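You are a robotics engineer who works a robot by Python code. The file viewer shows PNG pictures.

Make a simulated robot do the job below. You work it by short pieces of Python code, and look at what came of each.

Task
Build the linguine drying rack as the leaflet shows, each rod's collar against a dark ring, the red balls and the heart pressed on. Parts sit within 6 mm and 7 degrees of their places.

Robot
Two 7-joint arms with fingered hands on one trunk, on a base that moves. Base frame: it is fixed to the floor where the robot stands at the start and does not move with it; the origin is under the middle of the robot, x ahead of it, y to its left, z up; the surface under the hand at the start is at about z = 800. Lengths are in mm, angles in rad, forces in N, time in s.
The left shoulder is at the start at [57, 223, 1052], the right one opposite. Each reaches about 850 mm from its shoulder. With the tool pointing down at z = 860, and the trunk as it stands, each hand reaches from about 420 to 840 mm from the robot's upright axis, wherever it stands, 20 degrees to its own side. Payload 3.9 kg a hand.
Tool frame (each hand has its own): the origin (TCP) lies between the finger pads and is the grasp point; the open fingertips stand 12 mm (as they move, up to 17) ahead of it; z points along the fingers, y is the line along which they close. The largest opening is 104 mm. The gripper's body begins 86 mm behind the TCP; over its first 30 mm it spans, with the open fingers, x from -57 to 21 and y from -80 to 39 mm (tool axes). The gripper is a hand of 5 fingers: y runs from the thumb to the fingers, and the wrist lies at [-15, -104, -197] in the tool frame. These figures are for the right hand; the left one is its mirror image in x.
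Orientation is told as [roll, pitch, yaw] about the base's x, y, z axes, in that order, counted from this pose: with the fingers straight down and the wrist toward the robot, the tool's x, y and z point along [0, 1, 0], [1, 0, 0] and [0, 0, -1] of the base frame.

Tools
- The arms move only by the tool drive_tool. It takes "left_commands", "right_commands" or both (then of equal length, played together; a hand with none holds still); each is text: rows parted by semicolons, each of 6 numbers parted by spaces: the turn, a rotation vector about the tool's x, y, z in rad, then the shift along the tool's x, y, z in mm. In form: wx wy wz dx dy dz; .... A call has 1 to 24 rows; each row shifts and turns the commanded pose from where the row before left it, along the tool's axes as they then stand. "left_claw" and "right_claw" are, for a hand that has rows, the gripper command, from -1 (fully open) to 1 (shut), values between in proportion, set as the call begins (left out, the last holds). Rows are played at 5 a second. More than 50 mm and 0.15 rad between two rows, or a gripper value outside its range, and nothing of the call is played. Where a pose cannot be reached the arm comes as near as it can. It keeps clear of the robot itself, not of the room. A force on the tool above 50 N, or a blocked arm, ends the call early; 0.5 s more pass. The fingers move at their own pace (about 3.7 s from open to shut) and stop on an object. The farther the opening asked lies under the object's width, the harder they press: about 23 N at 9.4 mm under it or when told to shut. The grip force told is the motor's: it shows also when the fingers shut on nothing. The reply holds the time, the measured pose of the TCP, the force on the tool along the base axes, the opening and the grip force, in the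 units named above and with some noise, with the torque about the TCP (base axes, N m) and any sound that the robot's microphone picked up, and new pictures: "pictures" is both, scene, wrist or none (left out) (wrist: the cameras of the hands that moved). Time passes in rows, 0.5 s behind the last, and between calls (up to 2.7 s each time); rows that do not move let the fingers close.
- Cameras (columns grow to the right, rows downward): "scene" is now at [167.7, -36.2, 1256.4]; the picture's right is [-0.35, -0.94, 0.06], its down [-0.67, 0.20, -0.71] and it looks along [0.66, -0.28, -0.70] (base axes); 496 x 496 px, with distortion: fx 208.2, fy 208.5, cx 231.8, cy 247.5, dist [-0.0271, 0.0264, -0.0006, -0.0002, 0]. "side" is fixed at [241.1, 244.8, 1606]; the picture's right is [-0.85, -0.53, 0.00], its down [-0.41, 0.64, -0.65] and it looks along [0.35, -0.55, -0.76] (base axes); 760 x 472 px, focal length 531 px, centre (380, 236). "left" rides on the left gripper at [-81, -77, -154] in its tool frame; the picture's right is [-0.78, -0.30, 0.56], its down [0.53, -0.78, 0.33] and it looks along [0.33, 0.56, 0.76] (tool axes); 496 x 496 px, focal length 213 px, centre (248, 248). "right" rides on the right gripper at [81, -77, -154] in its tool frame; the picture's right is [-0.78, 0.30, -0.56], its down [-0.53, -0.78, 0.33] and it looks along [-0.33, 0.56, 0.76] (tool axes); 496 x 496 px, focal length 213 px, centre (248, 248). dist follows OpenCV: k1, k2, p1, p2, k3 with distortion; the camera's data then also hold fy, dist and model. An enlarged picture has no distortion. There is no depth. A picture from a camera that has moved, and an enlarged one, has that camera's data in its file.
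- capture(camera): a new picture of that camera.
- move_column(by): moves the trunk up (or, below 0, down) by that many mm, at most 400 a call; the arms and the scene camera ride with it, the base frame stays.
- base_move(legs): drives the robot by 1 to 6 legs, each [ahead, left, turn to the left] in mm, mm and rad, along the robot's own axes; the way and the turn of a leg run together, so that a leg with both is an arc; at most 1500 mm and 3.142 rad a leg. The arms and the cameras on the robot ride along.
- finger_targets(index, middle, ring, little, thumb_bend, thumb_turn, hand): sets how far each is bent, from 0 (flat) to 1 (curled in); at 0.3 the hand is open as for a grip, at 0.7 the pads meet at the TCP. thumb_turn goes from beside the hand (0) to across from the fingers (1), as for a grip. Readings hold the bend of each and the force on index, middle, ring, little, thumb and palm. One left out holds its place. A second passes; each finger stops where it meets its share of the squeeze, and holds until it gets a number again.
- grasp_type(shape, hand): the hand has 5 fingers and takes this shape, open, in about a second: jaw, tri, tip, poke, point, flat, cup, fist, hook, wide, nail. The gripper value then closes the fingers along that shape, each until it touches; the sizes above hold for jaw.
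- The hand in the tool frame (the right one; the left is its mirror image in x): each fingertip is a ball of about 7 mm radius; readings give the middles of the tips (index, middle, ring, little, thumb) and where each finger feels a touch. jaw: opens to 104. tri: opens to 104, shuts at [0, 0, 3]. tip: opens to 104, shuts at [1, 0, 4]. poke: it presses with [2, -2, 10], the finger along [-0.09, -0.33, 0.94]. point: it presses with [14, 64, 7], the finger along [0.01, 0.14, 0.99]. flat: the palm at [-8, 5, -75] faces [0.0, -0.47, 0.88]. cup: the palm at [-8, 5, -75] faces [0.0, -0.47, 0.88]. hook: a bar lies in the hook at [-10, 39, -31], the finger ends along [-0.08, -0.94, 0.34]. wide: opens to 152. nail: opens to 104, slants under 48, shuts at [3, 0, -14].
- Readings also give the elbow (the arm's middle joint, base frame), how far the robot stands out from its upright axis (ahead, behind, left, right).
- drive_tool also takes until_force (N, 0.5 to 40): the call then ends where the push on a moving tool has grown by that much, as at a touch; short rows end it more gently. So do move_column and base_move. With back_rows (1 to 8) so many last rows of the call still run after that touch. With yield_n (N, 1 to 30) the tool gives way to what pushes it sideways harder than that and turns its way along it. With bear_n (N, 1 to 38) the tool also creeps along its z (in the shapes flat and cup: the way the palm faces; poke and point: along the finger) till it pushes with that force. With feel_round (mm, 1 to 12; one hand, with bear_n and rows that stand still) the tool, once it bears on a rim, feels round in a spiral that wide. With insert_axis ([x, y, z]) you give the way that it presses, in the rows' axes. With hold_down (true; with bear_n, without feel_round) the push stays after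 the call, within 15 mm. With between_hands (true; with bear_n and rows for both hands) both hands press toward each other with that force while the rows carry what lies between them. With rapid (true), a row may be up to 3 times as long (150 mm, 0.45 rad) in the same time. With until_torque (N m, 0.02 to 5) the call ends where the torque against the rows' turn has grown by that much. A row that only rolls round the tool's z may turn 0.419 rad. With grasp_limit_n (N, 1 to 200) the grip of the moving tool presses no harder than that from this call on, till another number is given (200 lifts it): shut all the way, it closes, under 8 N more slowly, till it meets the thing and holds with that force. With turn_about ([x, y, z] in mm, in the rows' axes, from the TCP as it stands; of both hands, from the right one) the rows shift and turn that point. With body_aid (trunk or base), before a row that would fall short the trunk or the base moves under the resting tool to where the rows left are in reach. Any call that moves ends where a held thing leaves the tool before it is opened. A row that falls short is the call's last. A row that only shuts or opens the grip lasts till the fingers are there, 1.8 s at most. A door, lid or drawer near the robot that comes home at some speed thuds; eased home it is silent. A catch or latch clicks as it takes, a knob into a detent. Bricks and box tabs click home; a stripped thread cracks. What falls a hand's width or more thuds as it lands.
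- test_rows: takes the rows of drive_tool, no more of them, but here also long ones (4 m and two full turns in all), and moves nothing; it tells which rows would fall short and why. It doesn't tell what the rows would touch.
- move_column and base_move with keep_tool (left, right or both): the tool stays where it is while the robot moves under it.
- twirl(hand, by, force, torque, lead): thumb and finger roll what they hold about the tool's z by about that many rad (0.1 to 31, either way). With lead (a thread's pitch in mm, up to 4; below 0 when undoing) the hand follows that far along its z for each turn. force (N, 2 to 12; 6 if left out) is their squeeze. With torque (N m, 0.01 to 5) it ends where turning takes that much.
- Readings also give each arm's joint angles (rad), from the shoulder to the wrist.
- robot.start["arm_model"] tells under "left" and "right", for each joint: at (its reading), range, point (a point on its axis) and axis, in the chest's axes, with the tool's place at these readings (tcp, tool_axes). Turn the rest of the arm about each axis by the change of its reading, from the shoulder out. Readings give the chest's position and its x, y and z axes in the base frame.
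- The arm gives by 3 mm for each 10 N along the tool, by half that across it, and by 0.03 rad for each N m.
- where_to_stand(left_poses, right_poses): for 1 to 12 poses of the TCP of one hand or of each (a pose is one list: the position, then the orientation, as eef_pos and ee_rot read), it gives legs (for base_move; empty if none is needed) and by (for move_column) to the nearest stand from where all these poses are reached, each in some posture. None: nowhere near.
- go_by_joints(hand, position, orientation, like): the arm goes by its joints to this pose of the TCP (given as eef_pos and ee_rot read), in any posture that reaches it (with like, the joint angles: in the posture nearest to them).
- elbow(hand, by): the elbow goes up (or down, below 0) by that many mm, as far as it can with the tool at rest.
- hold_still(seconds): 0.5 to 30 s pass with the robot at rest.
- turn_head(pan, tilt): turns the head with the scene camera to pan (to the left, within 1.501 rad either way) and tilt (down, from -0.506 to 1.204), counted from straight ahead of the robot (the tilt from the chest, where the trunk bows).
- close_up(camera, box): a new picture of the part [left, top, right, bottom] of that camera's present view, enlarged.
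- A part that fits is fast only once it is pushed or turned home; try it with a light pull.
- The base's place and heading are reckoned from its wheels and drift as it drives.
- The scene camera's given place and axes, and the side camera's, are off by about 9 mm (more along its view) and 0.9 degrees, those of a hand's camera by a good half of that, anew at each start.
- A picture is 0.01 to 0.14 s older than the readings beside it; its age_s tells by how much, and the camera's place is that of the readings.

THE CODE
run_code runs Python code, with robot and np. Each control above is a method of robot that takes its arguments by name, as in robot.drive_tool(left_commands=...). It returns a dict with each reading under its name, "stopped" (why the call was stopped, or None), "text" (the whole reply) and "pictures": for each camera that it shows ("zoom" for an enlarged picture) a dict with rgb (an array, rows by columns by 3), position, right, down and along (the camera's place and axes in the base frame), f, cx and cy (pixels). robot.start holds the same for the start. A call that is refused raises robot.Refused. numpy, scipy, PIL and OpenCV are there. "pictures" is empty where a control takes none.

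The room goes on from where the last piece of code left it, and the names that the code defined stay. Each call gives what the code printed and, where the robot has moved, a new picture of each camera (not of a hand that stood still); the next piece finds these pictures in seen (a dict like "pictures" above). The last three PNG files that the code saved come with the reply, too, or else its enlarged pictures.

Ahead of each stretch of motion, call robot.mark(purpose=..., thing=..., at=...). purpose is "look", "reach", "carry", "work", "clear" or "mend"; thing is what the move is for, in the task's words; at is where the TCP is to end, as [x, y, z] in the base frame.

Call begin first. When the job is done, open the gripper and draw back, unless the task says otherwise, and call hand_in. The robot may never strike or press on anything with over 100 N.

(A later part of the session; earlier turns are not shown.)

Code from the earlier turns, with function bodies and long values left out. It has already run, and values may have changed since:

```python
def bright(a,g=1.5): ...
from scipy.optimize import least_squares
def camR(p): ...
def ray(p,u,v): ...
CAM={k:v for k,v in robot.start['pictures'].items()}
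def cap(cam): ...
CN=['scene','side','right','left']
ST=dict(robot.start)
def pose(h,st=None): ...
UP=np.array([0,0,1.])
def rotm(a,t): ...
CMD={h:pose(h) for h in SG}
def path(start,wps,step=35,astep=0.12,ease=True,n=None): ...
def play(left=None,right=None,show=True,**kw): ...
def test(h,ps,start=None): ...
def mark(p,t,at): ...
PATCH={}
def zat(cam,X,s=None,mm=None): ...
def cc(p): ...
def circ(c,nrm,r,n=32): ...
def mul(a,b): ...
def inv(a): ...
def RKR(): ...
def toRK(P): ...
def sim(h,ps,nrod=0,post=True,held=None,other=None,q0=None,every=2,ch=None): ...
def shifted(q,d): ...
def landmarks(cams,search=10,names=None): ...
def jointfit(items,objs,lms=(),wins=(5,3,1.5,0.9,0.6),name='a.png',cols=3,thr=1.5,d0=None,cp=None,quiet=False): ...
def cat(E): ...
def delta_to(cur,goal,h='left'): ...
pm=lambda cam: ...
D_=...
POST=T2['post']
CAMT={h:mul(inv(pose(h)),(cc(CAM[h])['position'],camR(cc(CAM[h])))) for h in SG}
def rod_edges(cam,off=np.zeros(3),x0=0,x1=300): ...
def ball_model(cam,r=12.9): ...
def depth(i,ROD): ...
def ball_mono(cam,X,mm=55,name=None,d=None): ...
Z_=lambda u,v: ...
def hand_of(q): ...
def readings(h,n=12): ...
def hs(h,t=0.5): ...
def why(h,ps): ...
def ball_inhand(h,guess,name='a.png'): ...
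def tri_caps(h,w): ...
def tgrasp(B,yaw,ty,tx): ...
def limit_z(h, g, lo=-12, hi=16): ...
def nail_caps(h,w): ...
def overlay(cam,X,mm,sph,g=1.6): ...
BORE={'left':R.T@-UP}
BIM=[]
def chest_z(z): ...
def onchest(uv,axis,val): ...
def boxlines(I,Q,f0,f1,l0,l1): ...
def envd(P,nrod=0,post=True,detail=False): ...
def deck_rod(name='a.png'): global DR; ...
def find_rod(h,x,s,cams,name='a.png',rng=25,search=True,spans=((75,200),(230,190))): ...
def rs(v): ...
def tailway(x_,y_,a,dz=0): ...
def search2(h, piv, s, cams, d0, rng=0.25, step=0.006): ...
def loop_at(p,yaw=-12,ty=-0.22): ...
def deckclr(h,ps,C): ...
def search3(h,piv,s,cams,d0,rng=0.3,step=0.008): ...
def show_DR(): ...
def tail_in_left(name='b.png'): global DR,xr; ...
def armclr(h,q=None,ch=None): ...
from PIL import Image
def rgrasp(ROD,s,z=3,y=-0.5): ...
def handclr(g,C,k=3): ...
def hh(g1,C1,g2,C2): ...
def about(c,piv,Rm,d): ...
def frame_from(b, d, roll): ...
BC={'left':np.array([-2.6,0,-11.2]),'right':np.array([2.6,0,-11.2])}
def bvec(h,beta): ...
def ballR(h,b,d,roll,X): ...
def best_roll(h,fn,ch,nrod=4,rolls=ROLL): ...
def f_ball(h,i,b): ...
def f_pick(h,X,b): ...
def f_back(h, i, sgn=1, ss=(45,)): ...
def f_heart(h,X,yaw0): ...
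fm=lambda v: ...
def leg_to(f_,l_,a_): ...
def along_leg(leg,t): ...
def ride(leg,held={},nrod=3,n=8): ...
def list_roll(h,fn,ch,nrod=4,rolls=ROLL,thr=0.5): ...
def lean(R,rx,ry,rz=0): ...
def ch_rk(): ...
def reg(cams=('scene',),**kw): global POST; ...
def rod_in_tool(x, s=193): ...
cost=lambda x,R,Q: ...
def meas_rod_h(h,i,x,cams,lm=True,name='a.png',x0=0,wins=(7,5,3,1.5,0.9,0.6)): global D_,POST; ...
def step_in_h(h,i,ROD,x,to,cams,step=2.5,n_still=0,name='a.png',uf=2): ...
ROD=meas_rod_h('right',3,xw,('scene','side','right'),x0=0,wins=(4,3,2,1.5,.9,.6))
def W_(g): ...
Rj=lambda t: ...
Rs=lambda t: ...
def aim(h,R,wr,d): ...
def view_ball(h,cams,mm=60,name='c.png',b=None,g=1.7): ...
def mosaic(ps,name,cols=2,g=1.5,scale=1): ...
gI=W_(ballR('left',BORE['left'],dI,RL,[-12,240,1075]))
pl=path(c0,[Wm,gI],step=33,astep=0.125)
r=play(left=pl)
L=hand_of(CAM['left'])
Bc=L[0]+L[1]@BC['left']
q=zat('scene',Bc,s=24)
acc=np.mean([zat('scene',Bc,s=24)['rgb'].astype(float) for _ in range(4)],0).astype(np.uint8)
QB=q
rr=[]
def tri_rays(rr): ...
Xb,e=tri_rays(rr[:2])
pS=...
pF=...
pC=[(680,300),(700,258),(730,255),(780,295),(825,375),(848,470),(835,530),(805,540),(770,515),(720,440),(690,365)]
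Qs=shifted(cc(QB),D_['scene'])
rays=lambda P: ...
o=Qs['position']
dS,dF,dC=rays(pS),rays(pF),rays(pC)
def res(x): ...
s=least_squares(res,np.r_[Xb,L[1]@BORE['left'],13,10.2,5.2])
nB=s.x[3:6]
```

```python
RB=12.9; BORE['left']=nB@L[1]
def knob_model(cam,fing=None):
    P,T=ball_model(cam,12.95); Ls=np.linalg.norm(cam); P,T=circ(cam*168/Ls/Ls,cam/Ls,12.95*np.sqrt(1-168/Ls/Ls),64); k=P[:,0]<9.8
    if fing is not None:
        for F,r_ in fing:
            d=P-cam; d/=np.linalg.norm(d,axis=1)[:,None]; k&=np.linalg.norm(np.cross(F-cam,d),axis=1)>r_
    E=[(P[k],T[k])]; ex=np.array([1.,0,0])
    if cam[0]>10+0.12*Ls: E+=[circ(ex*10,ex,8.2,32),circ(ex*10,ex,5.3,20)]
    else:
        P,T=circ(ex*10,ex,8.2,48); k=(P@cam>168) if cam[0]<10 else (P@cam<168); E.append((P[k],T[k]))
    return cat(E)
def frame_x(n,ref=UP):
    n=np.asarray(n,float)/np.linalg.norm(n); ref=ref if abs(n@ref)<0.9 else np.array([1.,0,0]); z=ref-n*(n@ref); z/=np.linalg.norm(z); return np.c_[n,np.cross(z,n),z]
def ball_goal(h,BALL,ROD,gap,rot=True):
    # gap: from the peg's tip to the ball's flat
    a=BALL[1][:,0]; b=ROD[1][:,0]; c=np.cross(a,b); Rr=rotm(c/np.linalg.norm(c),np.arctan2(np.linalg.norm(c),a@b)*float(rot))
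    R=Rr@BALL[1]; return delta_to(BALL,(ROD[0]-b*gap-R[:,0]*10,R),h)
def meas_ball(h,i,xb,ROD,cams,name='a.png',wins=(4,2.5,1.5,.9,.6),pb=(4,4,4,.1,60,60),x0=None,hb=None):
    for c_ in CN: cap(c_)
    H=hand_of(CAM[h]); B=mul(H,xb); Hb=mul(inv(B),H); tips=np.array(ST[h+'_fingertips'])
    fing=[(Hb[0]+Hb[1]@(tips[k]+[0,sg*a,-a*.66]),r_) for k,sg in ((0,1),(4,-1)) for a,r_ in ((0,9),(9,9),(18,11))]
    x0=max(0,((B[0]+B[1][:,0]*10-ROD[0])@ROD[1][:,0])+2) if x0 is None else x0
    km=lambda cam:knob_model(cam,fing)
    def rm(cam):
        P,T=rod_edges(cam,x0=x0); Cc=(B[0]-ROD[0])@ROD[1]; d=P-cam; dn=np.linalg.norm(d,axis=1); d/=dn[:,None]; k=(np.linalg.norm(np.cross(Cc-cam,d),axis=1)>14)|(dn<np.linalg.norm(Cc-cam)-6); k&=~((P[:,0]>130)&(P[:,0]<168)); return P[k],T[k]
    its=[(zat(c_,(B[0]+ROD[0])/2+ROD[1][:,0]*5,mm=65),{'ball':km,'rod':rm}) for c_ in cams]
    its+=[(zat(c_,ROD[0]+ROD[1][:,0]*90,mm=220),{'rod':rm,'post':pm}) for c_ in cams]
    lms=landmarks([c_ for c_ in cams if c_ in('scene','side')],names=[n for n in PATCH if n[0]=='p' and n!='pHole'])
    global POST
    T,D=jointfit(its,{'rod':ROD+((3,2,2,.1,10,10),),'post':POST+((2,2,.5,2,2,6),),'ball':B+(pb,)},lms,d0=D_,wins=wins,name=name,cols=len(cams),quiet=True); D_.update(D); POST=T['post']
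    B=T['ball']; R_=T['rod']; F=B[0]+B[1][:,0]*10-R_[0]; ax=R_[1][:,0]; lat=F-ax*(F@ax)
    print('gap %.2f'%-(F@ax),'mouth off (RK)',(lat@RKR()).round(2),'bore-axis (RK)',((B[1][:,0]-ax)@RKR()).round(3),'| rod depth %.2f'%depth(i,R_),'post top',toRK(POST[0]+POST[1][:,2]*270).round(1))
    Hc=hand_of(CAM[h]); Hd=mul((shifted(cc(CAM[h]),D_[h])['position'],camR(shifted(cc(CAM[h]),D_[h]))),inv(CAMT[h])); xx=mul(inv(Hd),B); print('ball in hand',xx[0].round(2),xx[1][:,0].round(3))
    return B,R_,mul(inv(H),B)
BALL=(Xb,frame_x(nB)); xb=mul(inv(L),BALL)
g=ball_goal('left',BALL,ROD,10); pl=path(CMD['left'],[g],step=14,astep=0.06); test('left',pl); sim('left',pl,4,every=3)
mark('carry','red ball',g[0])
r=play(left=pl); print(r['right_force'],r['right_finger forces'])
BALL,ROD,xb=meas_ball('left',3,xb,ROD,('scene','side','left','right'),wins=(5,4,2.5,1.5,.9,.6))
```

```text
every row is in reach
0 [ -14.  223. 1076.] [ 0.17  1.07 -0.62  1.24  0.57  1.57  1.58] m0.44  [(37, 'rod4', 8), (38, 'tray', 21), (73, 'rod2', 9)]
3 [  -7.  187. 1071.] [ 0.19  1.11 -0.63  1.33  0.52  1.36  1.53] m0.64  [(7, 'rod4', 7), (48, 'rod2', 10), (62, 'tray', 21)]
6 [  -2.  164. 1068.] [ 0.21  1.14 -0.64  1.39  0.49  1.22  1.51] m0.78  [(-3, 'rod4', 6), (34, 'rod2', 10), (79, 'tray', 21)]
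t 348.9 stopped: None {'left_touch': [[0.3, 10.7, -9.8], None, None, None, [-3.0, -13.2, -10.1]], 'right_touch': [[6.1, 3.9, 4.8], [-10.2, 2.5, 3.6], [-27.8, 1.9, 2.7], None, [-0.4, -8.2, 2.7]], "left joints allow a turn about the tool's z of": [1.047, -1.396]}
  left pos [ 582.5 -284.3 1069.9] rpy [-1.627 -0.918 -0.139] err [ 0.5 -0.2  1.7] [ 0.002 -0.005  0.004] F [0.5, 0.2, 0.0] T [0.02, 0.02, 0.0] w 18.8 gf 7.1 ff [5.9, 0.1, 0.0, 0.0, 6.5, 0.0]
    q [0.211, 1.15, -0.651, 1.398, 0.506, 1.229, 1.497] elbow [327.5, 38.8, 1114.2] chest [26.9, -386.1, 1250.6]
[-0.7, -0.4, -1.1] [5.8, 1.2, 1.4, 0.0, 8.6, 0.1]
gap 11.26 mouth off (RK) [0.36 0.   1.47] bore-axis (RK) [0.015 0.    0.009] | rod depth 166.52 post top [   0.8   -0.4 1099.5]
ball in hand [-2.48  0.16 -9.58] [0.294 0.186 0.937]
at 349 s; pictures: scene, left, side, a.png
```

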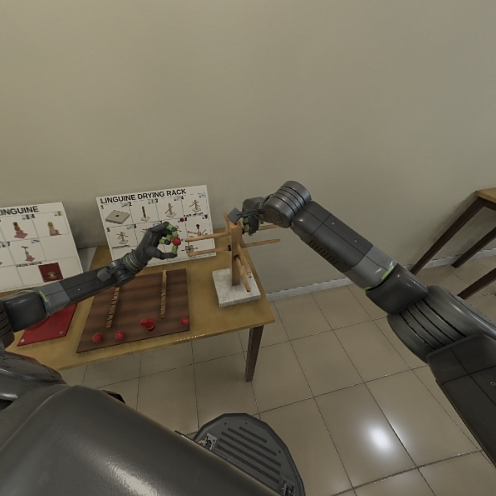

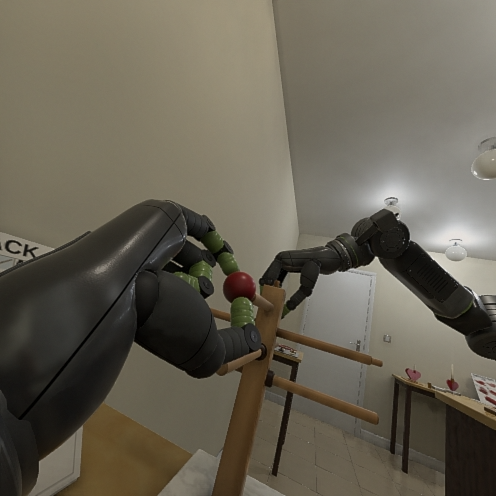

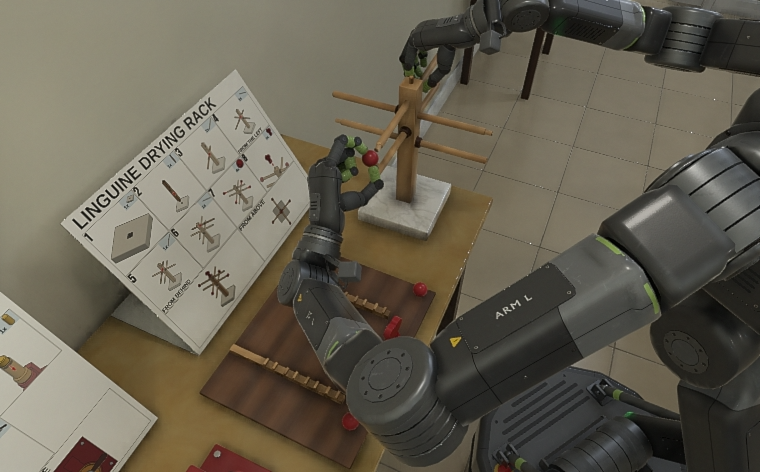

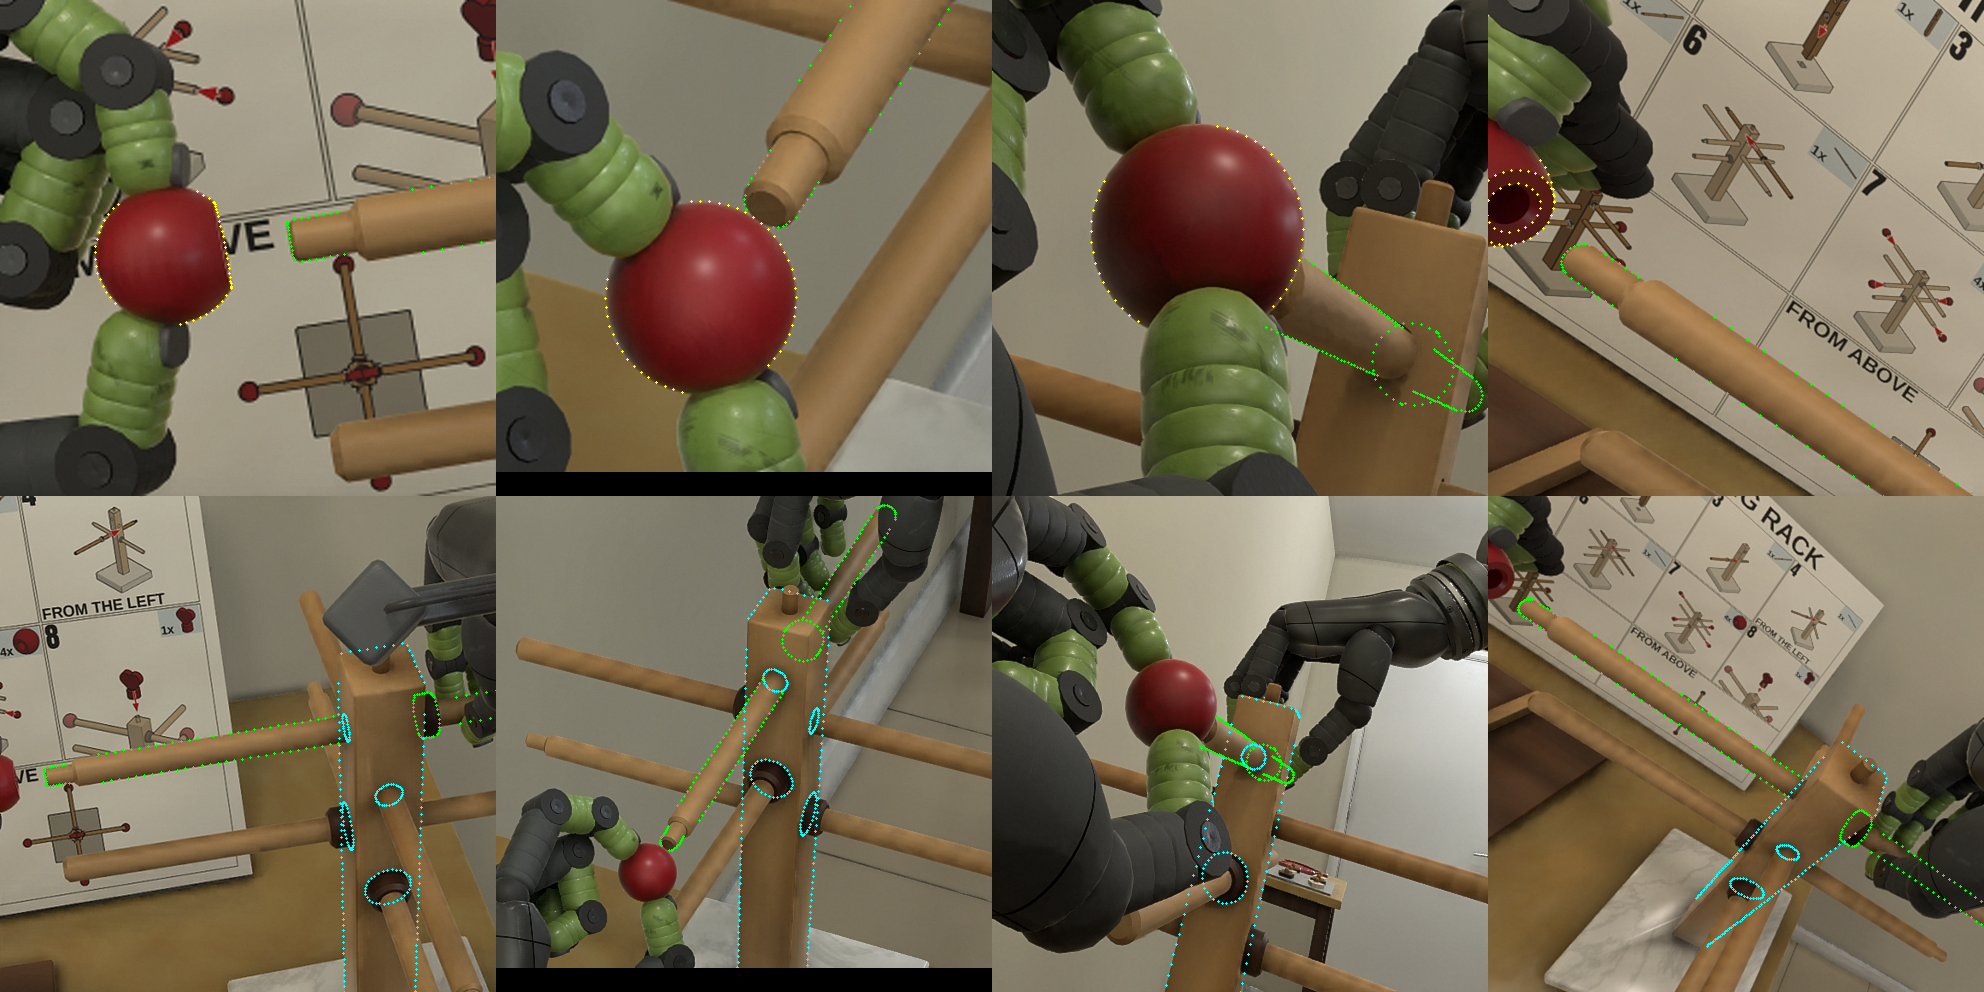

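```python
g1=ball_goal('left',BALL,ROD,3); g2=ball_goal('left',BALL,ROD,-3.5)
mark('work','red ball',ball_goal('left',BALL,ROD,-12)[0])
r=play(left=path(CMD['left'],[g1],step=4,ease=False)+path(g1,[g2],step=1.6,ease=False)+[g2]*2,until_force=2.5); print(r['right_force'],r['right_finger forces'],r['left_fingertips'])
BALL,ROD,xb=meas_ball('left',3,xb,ROD,('scene','side','left','right'),wins=(3,2,1.5,.9,.6))
```

```text
t 351.1 stopped: None {'left_mean force': [0.19, 0.18, -0.23], 'left_touch': [[-0.1, 11.6, -10.3], None, None, None, [-3.4, -12.5, -10.3]], 'right_mean force': [0.3, -0.57, -0.65], 'right_touch': [[5.8, 4.2, 3.8], [-10.3, 3.3, 2.7], [-28.7, 2.0, 1.8], None, [0.8, -7.5, 3.2]], "left joints allow a turn about the tool's z of": [1.047, -1.222]}
  left pos [ 584.9 -299.4 1068.1] rpy [-1.615 -0.919 -0.161] err [ 0.8 -0.7  1.3] [ 0.    -0.009  0.006] F [-0.2, 0.3, 0.0] T [0.04, 0.0, 0.0] w 18.8 gf 6.8 ff [5.9, 0.0, 0.0, 0.0, 6.5, 0.0]
    q [0.246, 1.124, -0.665, 1.401, 0.476, 1.196, 1.508] elbow [329.7, 29.2, 1105.2] chest [26.9, -386.1, 1250.6]
[0.3, 0.4, 0.7] [5.7, 1.3, 1.5, 0.0, 8.4, 0.0] [[-2.2, 17.1, -13.0], [8.7, -2.2, -59.3], [25.4, -5.3, -65.0], [36.8, -6.5, -69.9], [-3.6, -17.5, -15.0]]
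gap -3.67 mouth off (RK) [-0.18 -0.    0.42] bore-axis (RK) [ 0.012  0.    -0.002] | rod depth 166.29 post top [   0.8   -0.6 1099.4]
ball in hand [-2.67  0.   -9.92] [0.305 0.19  0.933]
at 351 s; pictures: scene, left, side, a.png
```

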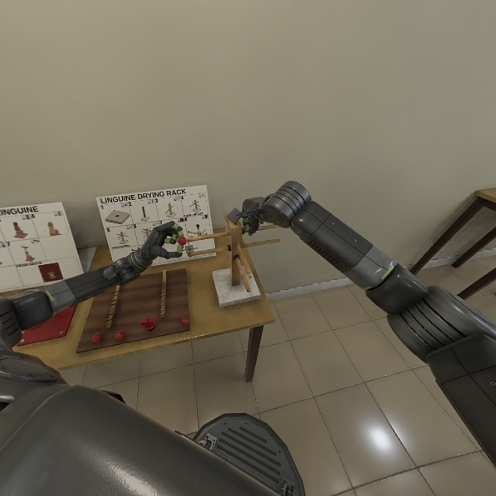

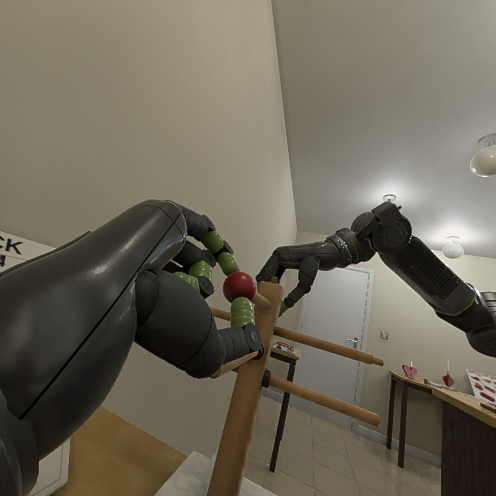

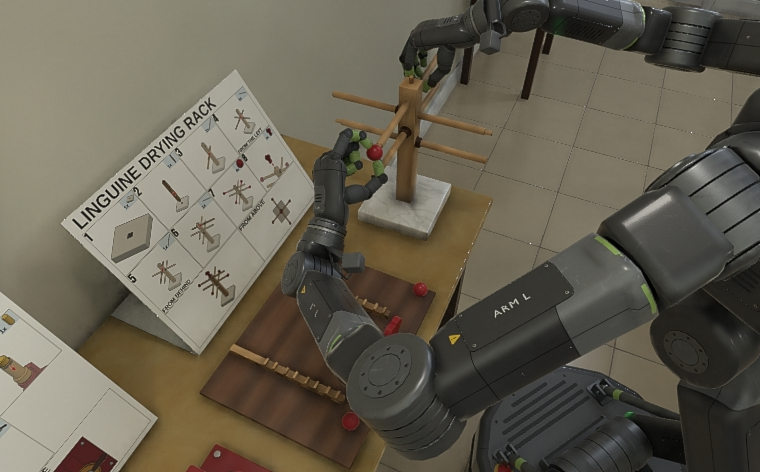

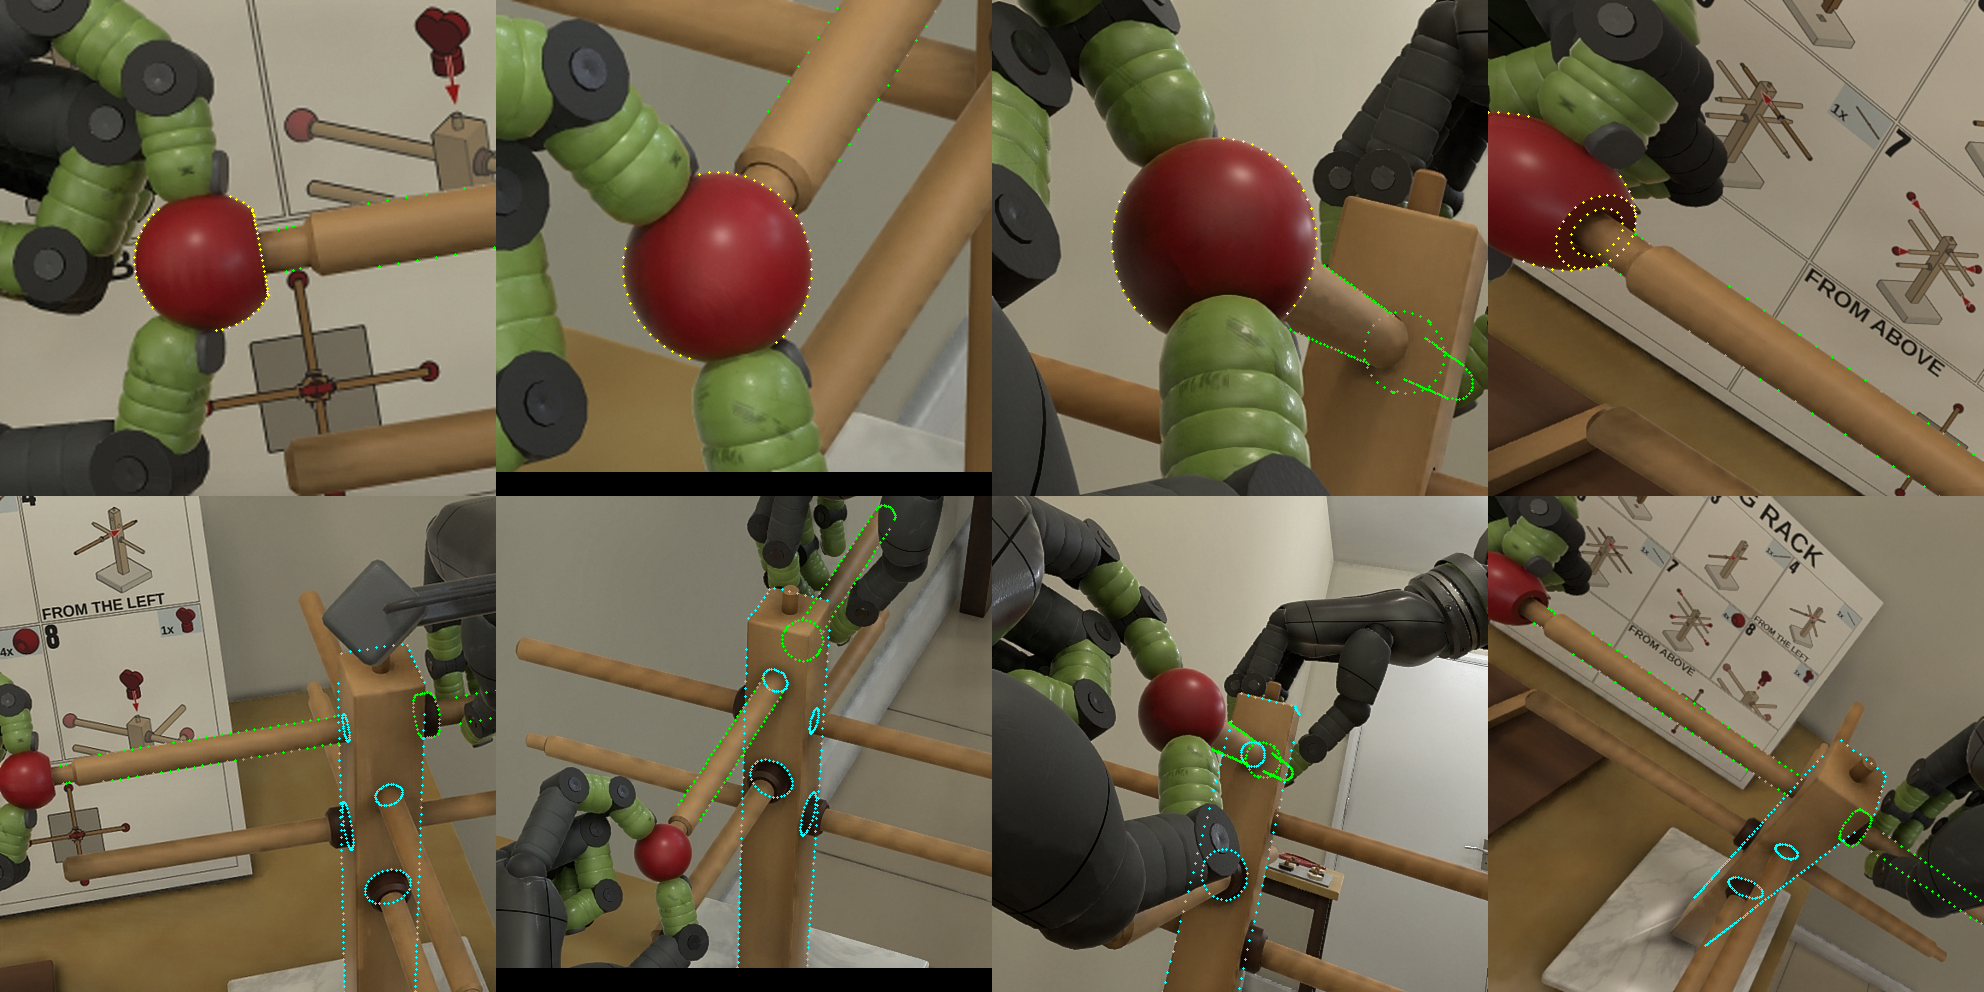

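```python
g2=ball_goal('left',BALL,ROD,-13,rot=False)
r=play(left=path(CMD['left'],[g2],step=1.3,ease=False)+[g2]*3,until_force=3.5); print(r['right_force'],r['right_finger forces'],r['left_fingertips']); print([l for l in r['text'].split('\n') if 'sound' in l or 'click' in l or 'heard' in l])
BALL,ROD,xb=meas_ball('left',3,xb,ROD,('scene','side','left','right'),wins=(3,2,1.5,.9,.6))
```

```text
t 353.8 stopped: None {'left_mean force': [-0.15, 1.58, 0.24], 'left_touch': [[0.2, 10.5, -10.1], None, None, None, [-1.6, -12.7, -9.8]], 'right_mean force': [0.05, -1.47, -0.37], 'right_touch': [[6.1, 4.2, 4.3], [-10.2, 3.3, 2.8], [-28.0, 2.2, 2.0], None, [-0.6, -8.4, 3.3]], "left joints allow a turn about the tool's z of": [1.222, -1.222]}
  left pos [ 588.2 -307.9 1066.2] rpy [-1.614 -0.916 -0.16 ] err [ 2.4 -0.  -0.2] [ 0.001 -0.006  0.008] F [0.4, 2.6, -0.4] T [-0.01, -0.04, 0.01] w 18.9 gf 7.3 ff [5.9, 0.1, 0.0, 0.1, 7.0, 0.1]
    q [0.271, 1.103, -0.672, 1.393, 0.463, 1.178, 1.515] elbow [336.6, 27.3, 1098.4] chest [26.9, -386.2, 1250.6]
[1.4, -1.4, 0.7] [6.4, 0.9, 1.5, 0.1, 8.7, 0.1] [[-2.2, 17.1, -13.0], [8.7, -2.2, -59.3], [25.4, -5.3, -65.0], [36.8, -6.5, -69.9], [-3.6, -17.5, -15.0]]
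[]
gap -11.31 mouth off (RK) [ 0.51 -0.    0.1 ] bore-axis (RK) [ 0.012  0.    -0.003] | rod depth 165.38 post top [   0.8   -0.6 1099.4]
ball in hand [-2.66  0.11 -9.86] [0.299 0.184 0.936]
at 354 s; pictures: scene, left, side, a.png
```

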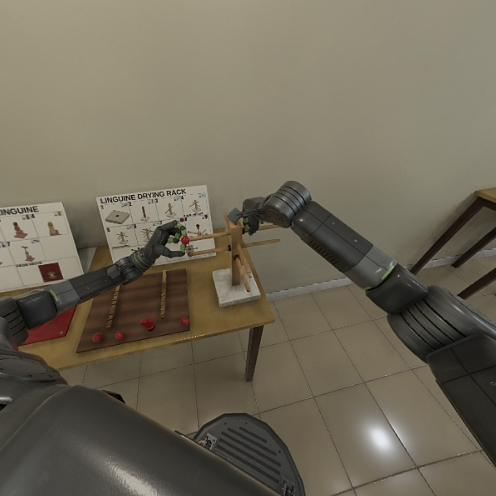

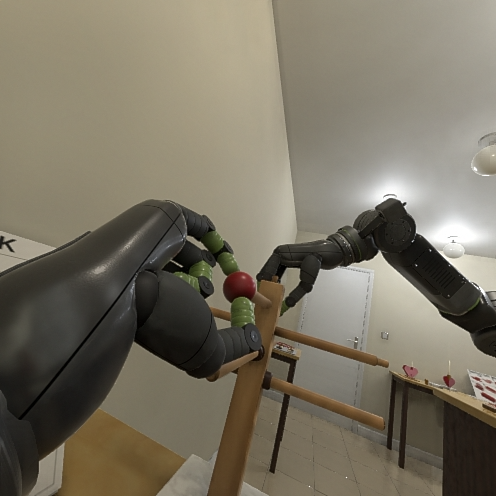

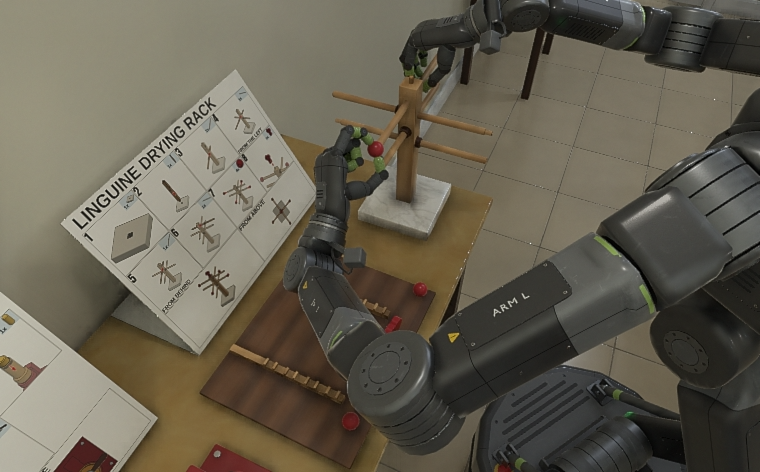

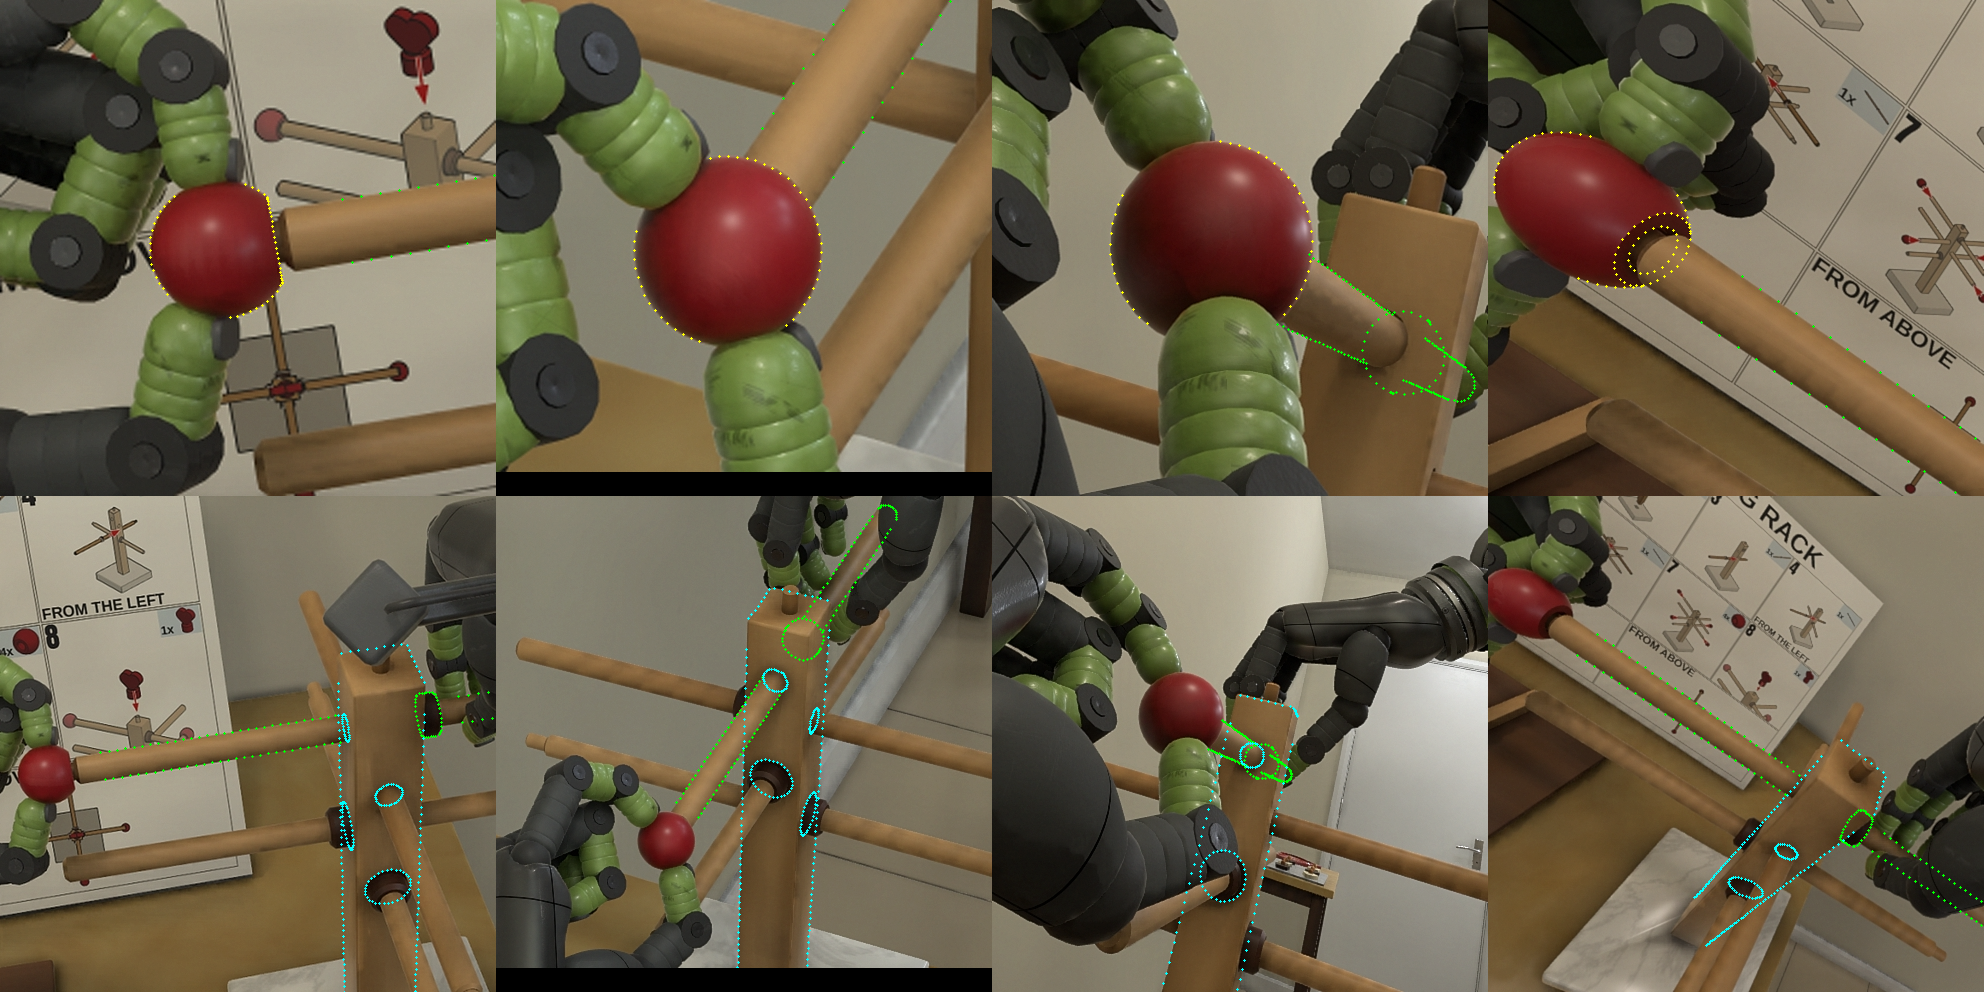

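```python
ax=ROD[1][:,0]; c0=CMD['left']; g2=(c0[0]+ax*6,c0[1])
r=play(left=path(c0,[g2],step=1.2,ease=False)+[g2]*3,until_force=7); print(r['right_force'],r['right_finger forces'],r['left_fingertips']); print(r['text'][:600])
BALL,ROD,xb=meas_ball('left',3,xb,ROD,('scene','side','left','right'),wins=(4,3,2,1.5,.9,.6))
```

```text
t 355.8 stopped: None {'left_mean force': [-1.24, 5.33, -0.19], 'left_touch': [[-0.6, 12.2, -9.5], None, None, None, [-1.7, -12.7, -9.9]], 'right_mean force': [0.99, -5.64, 0.02], 'right_touch': [[6.1, 4.1, 3.6], [-11.8, 3.3, 3.3], [-26.9, 2.0, 1.1], None, [-1.8, -8.7, 3.4]], "left joints allow a turn about the tool's z of": [1.222, -1.222], 'heard': 'snap'}
  left pos [ 589.  -313.1 1067.3] rpy [-1.613 -0.915 -0.163] err [2.2 0.7 0.9] [ 0.002 -0.005  0.006] F [-1.2, 5.7, 0.3] T [0.04, 0.02, -0.02] w 19.7 gf 6.7 ff [7.6, 0.0, 0.0, 0.0, 10.9, 0.0]
    q [0.279, 1.094, -0.675, 1.396, 0.457, 1.164, 1.513] elbow [333.4, 25.3, 1097.9] chest [26.7, -386.2, 1250.6]
[0.6, -5.7, -0.3] [6.4, 1.2, 1.1, 0.1, 8.6, 0.0] [[-2.1, 16.5, -14.4], [8.7, -2.2, -59.3], [25.4, -5.3, -65.0], [36.8, -6.5, -69.9], [-3.6, -17.5, -15.0]]
clock: 355.8
left_eef_pos: [589.0, -313.1, 1067.3]
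left_ee_rot: [-1.613, -0.915, -0.163]
left_force: [-1.2, 5.7, 0.3]
left_mean force: [-1.24, 5.33, -0.19]
left_torque: [0.04, 0.02, -0.02]
left_grip_width: 19.7
left_grip_force: 6.7
left_shape: nail
left_bend: [0.72, 1.0, 1.0, 1.0, 0.5, 1.0]
left_finger forces: [7.6, 0.0, 0.0, 0.0, 10.9, 0.0]
left_fingertips: [[-2.1, 16.5, -14.4], [8.7, -2.2, -59.3], [25.4, -5.3, -65.0], [36.8, -6.5, -69.9], [-3.6, -17.5, -15.0]]
left_touch: [[-0.6, 12.2, -9.5], -, -, -, [-1.7, -12.7, -9.9]]
left_joint angles: [0.279, 1.094, -0.675, 1.396, 0.457, 1.164, 1.513]

gap -12.02 mouth off (RK) [ 1.01 -0.   -1.07] bore-axis (RK) [ 0.094  0.009 -0.093] | rod depth 161.08 post top [   0.9   -0.6 1099.3]
ball in hand [ -2.54   0.35 -10.33] [0.411 0.158 0.898]
at 356 s; pictures: scene, left, side, a.png
```

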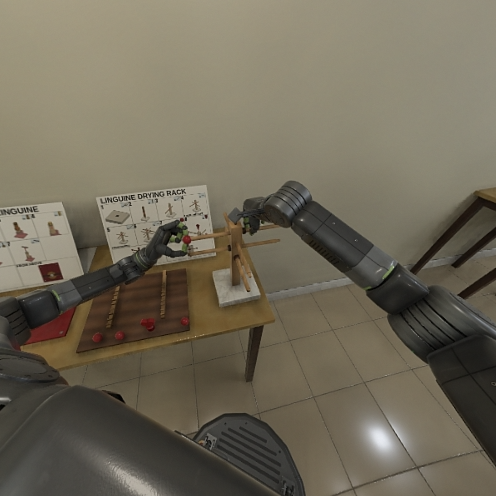

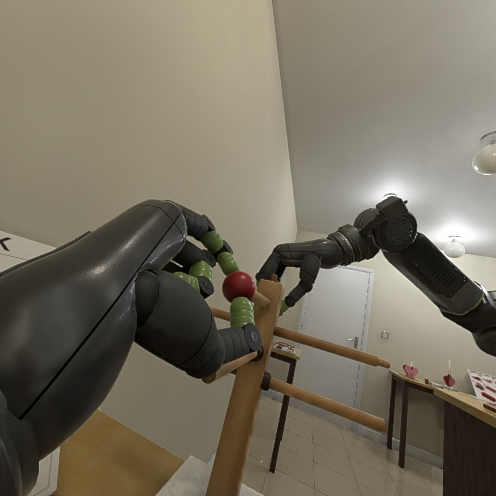

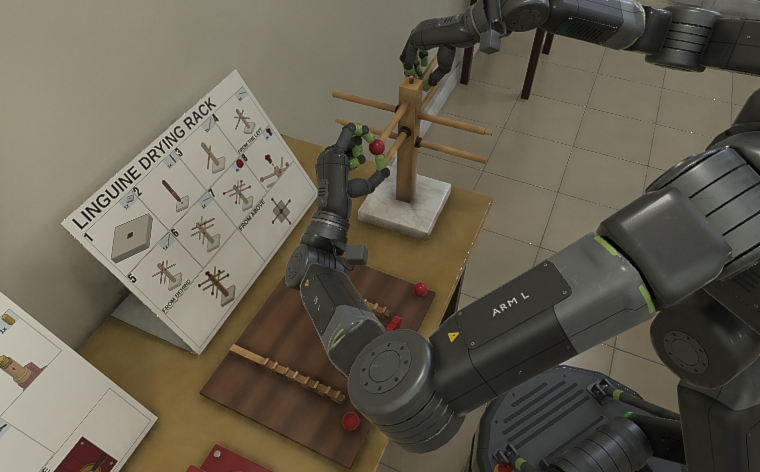

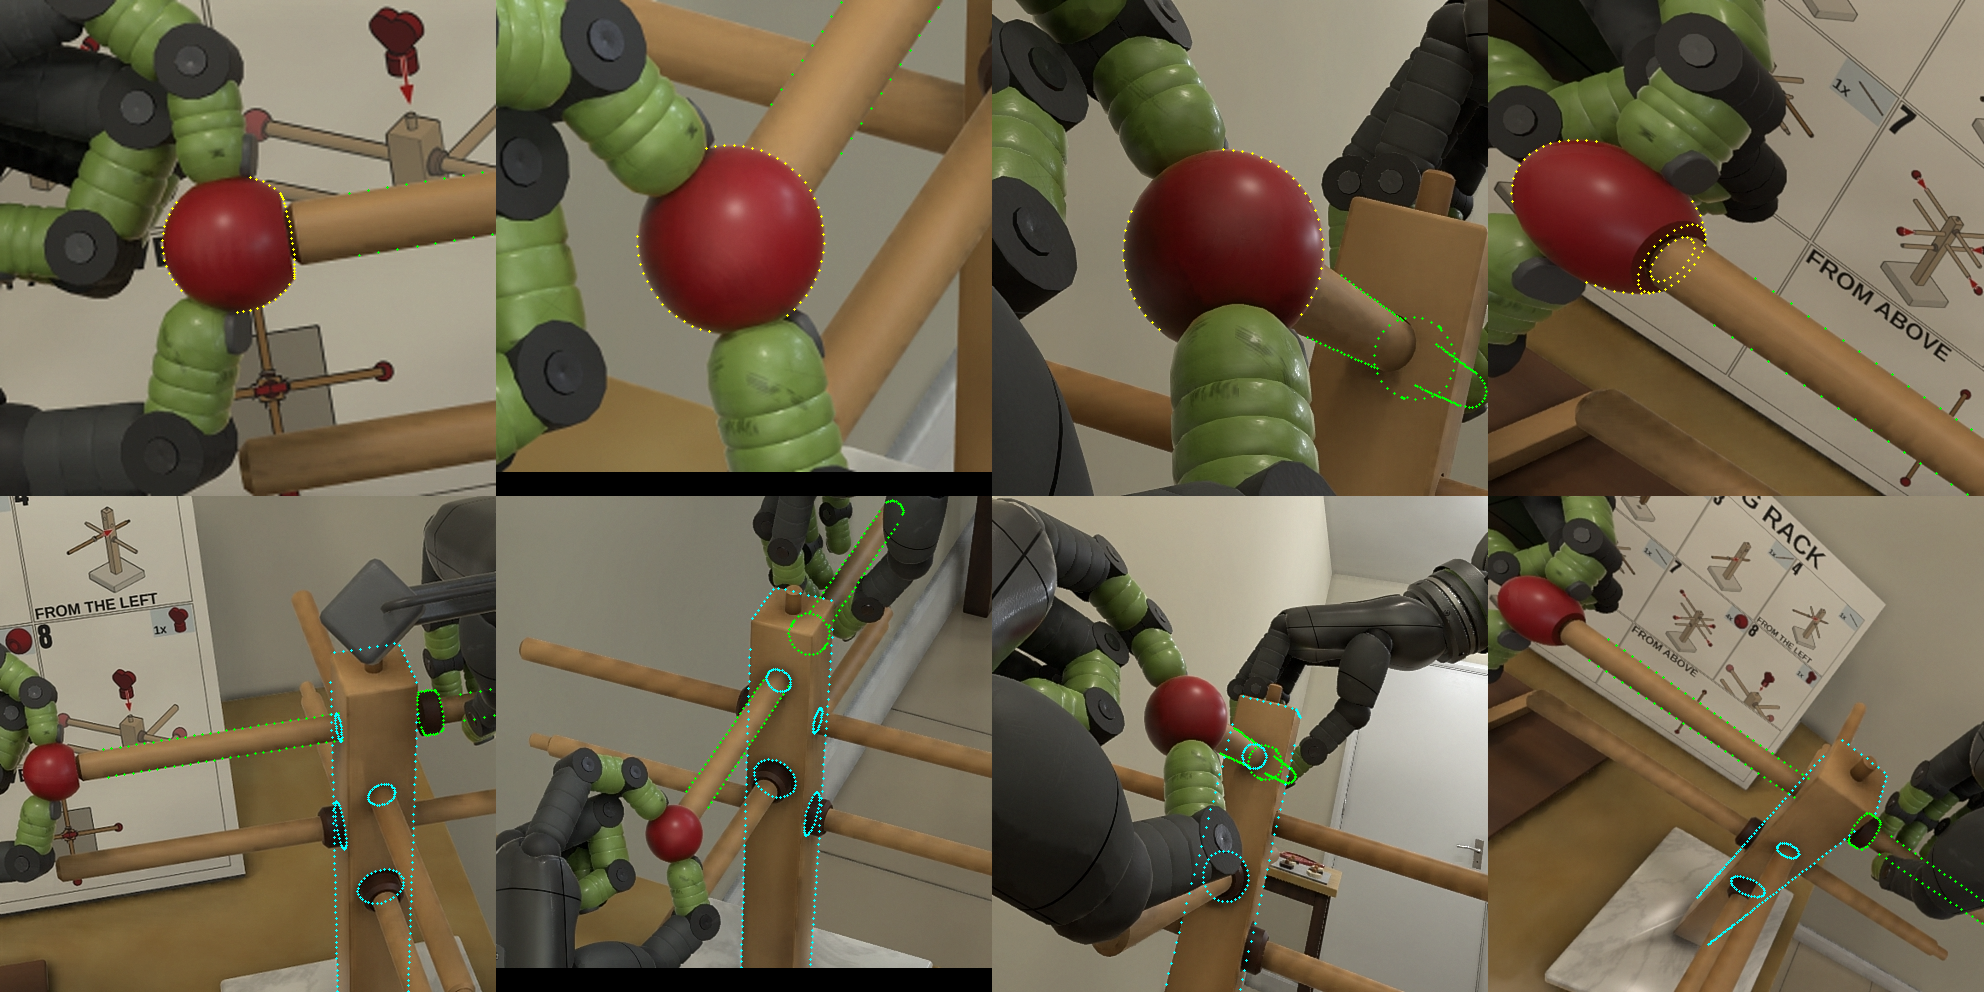

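```python
c0=CMD['left']; g2=(c0[0]-ax*5.5,c0[1])
mark('work','red ball',g2[0])
r=play(left=path(c0,[g2],step=1.9,ease=False)+[g2]*3); print(r['right_force'],r['right_finger forces'],r['left_fingertips'])
xb=mul(inv(hand_of(CAM['left'])),(BALL[0],frame_x(ax)))
ROD=(ROD[0]-ax*3,ROD[1])
BALL,ROD,xb=meas_ball('left',3,xb,ROD,('scene','side','left','right'),wins=(4,3,2,1.5,.9,.6),pb=(4,4,4,.1,5,5))
```

```text
t 357.1 stopped: None {'left_mean force': [0.04, 1.77, 0.12], 'left_touch': [[0.5, 11.4, -9.4], None, None, None, [-2.9, -12.8, -10.3]], 'right_mean force': [0.19, -1.24, -0.35], 'right_touch': [[5.8, 4.0, 3.9], [-10.9, 3.9, 3.1], [-28.7, 1.3, 1.9], None, [-0.3, -8.3, 3.5]], "left joints allow a turn about the tool's z of": [1.222, -1.222]}
  left pos [ 587.2 -309.1 1066.9] rpy [-1.613 -0.915 -0.163] err [ 1.3 -0.7  0.5] [ 0.002 -0.005  0.006] F [-0.4, 1.4, 0.2] T [0.02, 0.04, -0.01] w 19.7 gf 7.1 ff [7.5, 0.0, 0.0, 0.1, 8.6, 0.0]
    q [0.269, 1.103, -0.67, 1.4, 0.463, 1.173, 1.511] elbow [333.1, 27.1, 1102.0] chest [26.9, -386.2, 1250.6]
[-0.6, -2.2, -0.2] [6.1, 1.0, 1.5, 0.1, 8.7, 0.1] [[-2.1, 16.5, -14.4], [8.7, -2.2, -59.3], [25.4, -5.3, -65.0], [36.8, -6.5, -69.9], [-2.1, -18.8, -14.9]]
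gap -12.21 mouth off (RK) [ 0.09  0.   -0.13] bore-axis (RK) [ 0.001  0.    -0.001] | rod depth 164.63 post top [   0.8   -0.5 1099.4]
ball in hand [ -2.34   0.34 -10.22] [0.294 0.181 0.939]
at 357 s; pictures: scene, left, side, a.png
```

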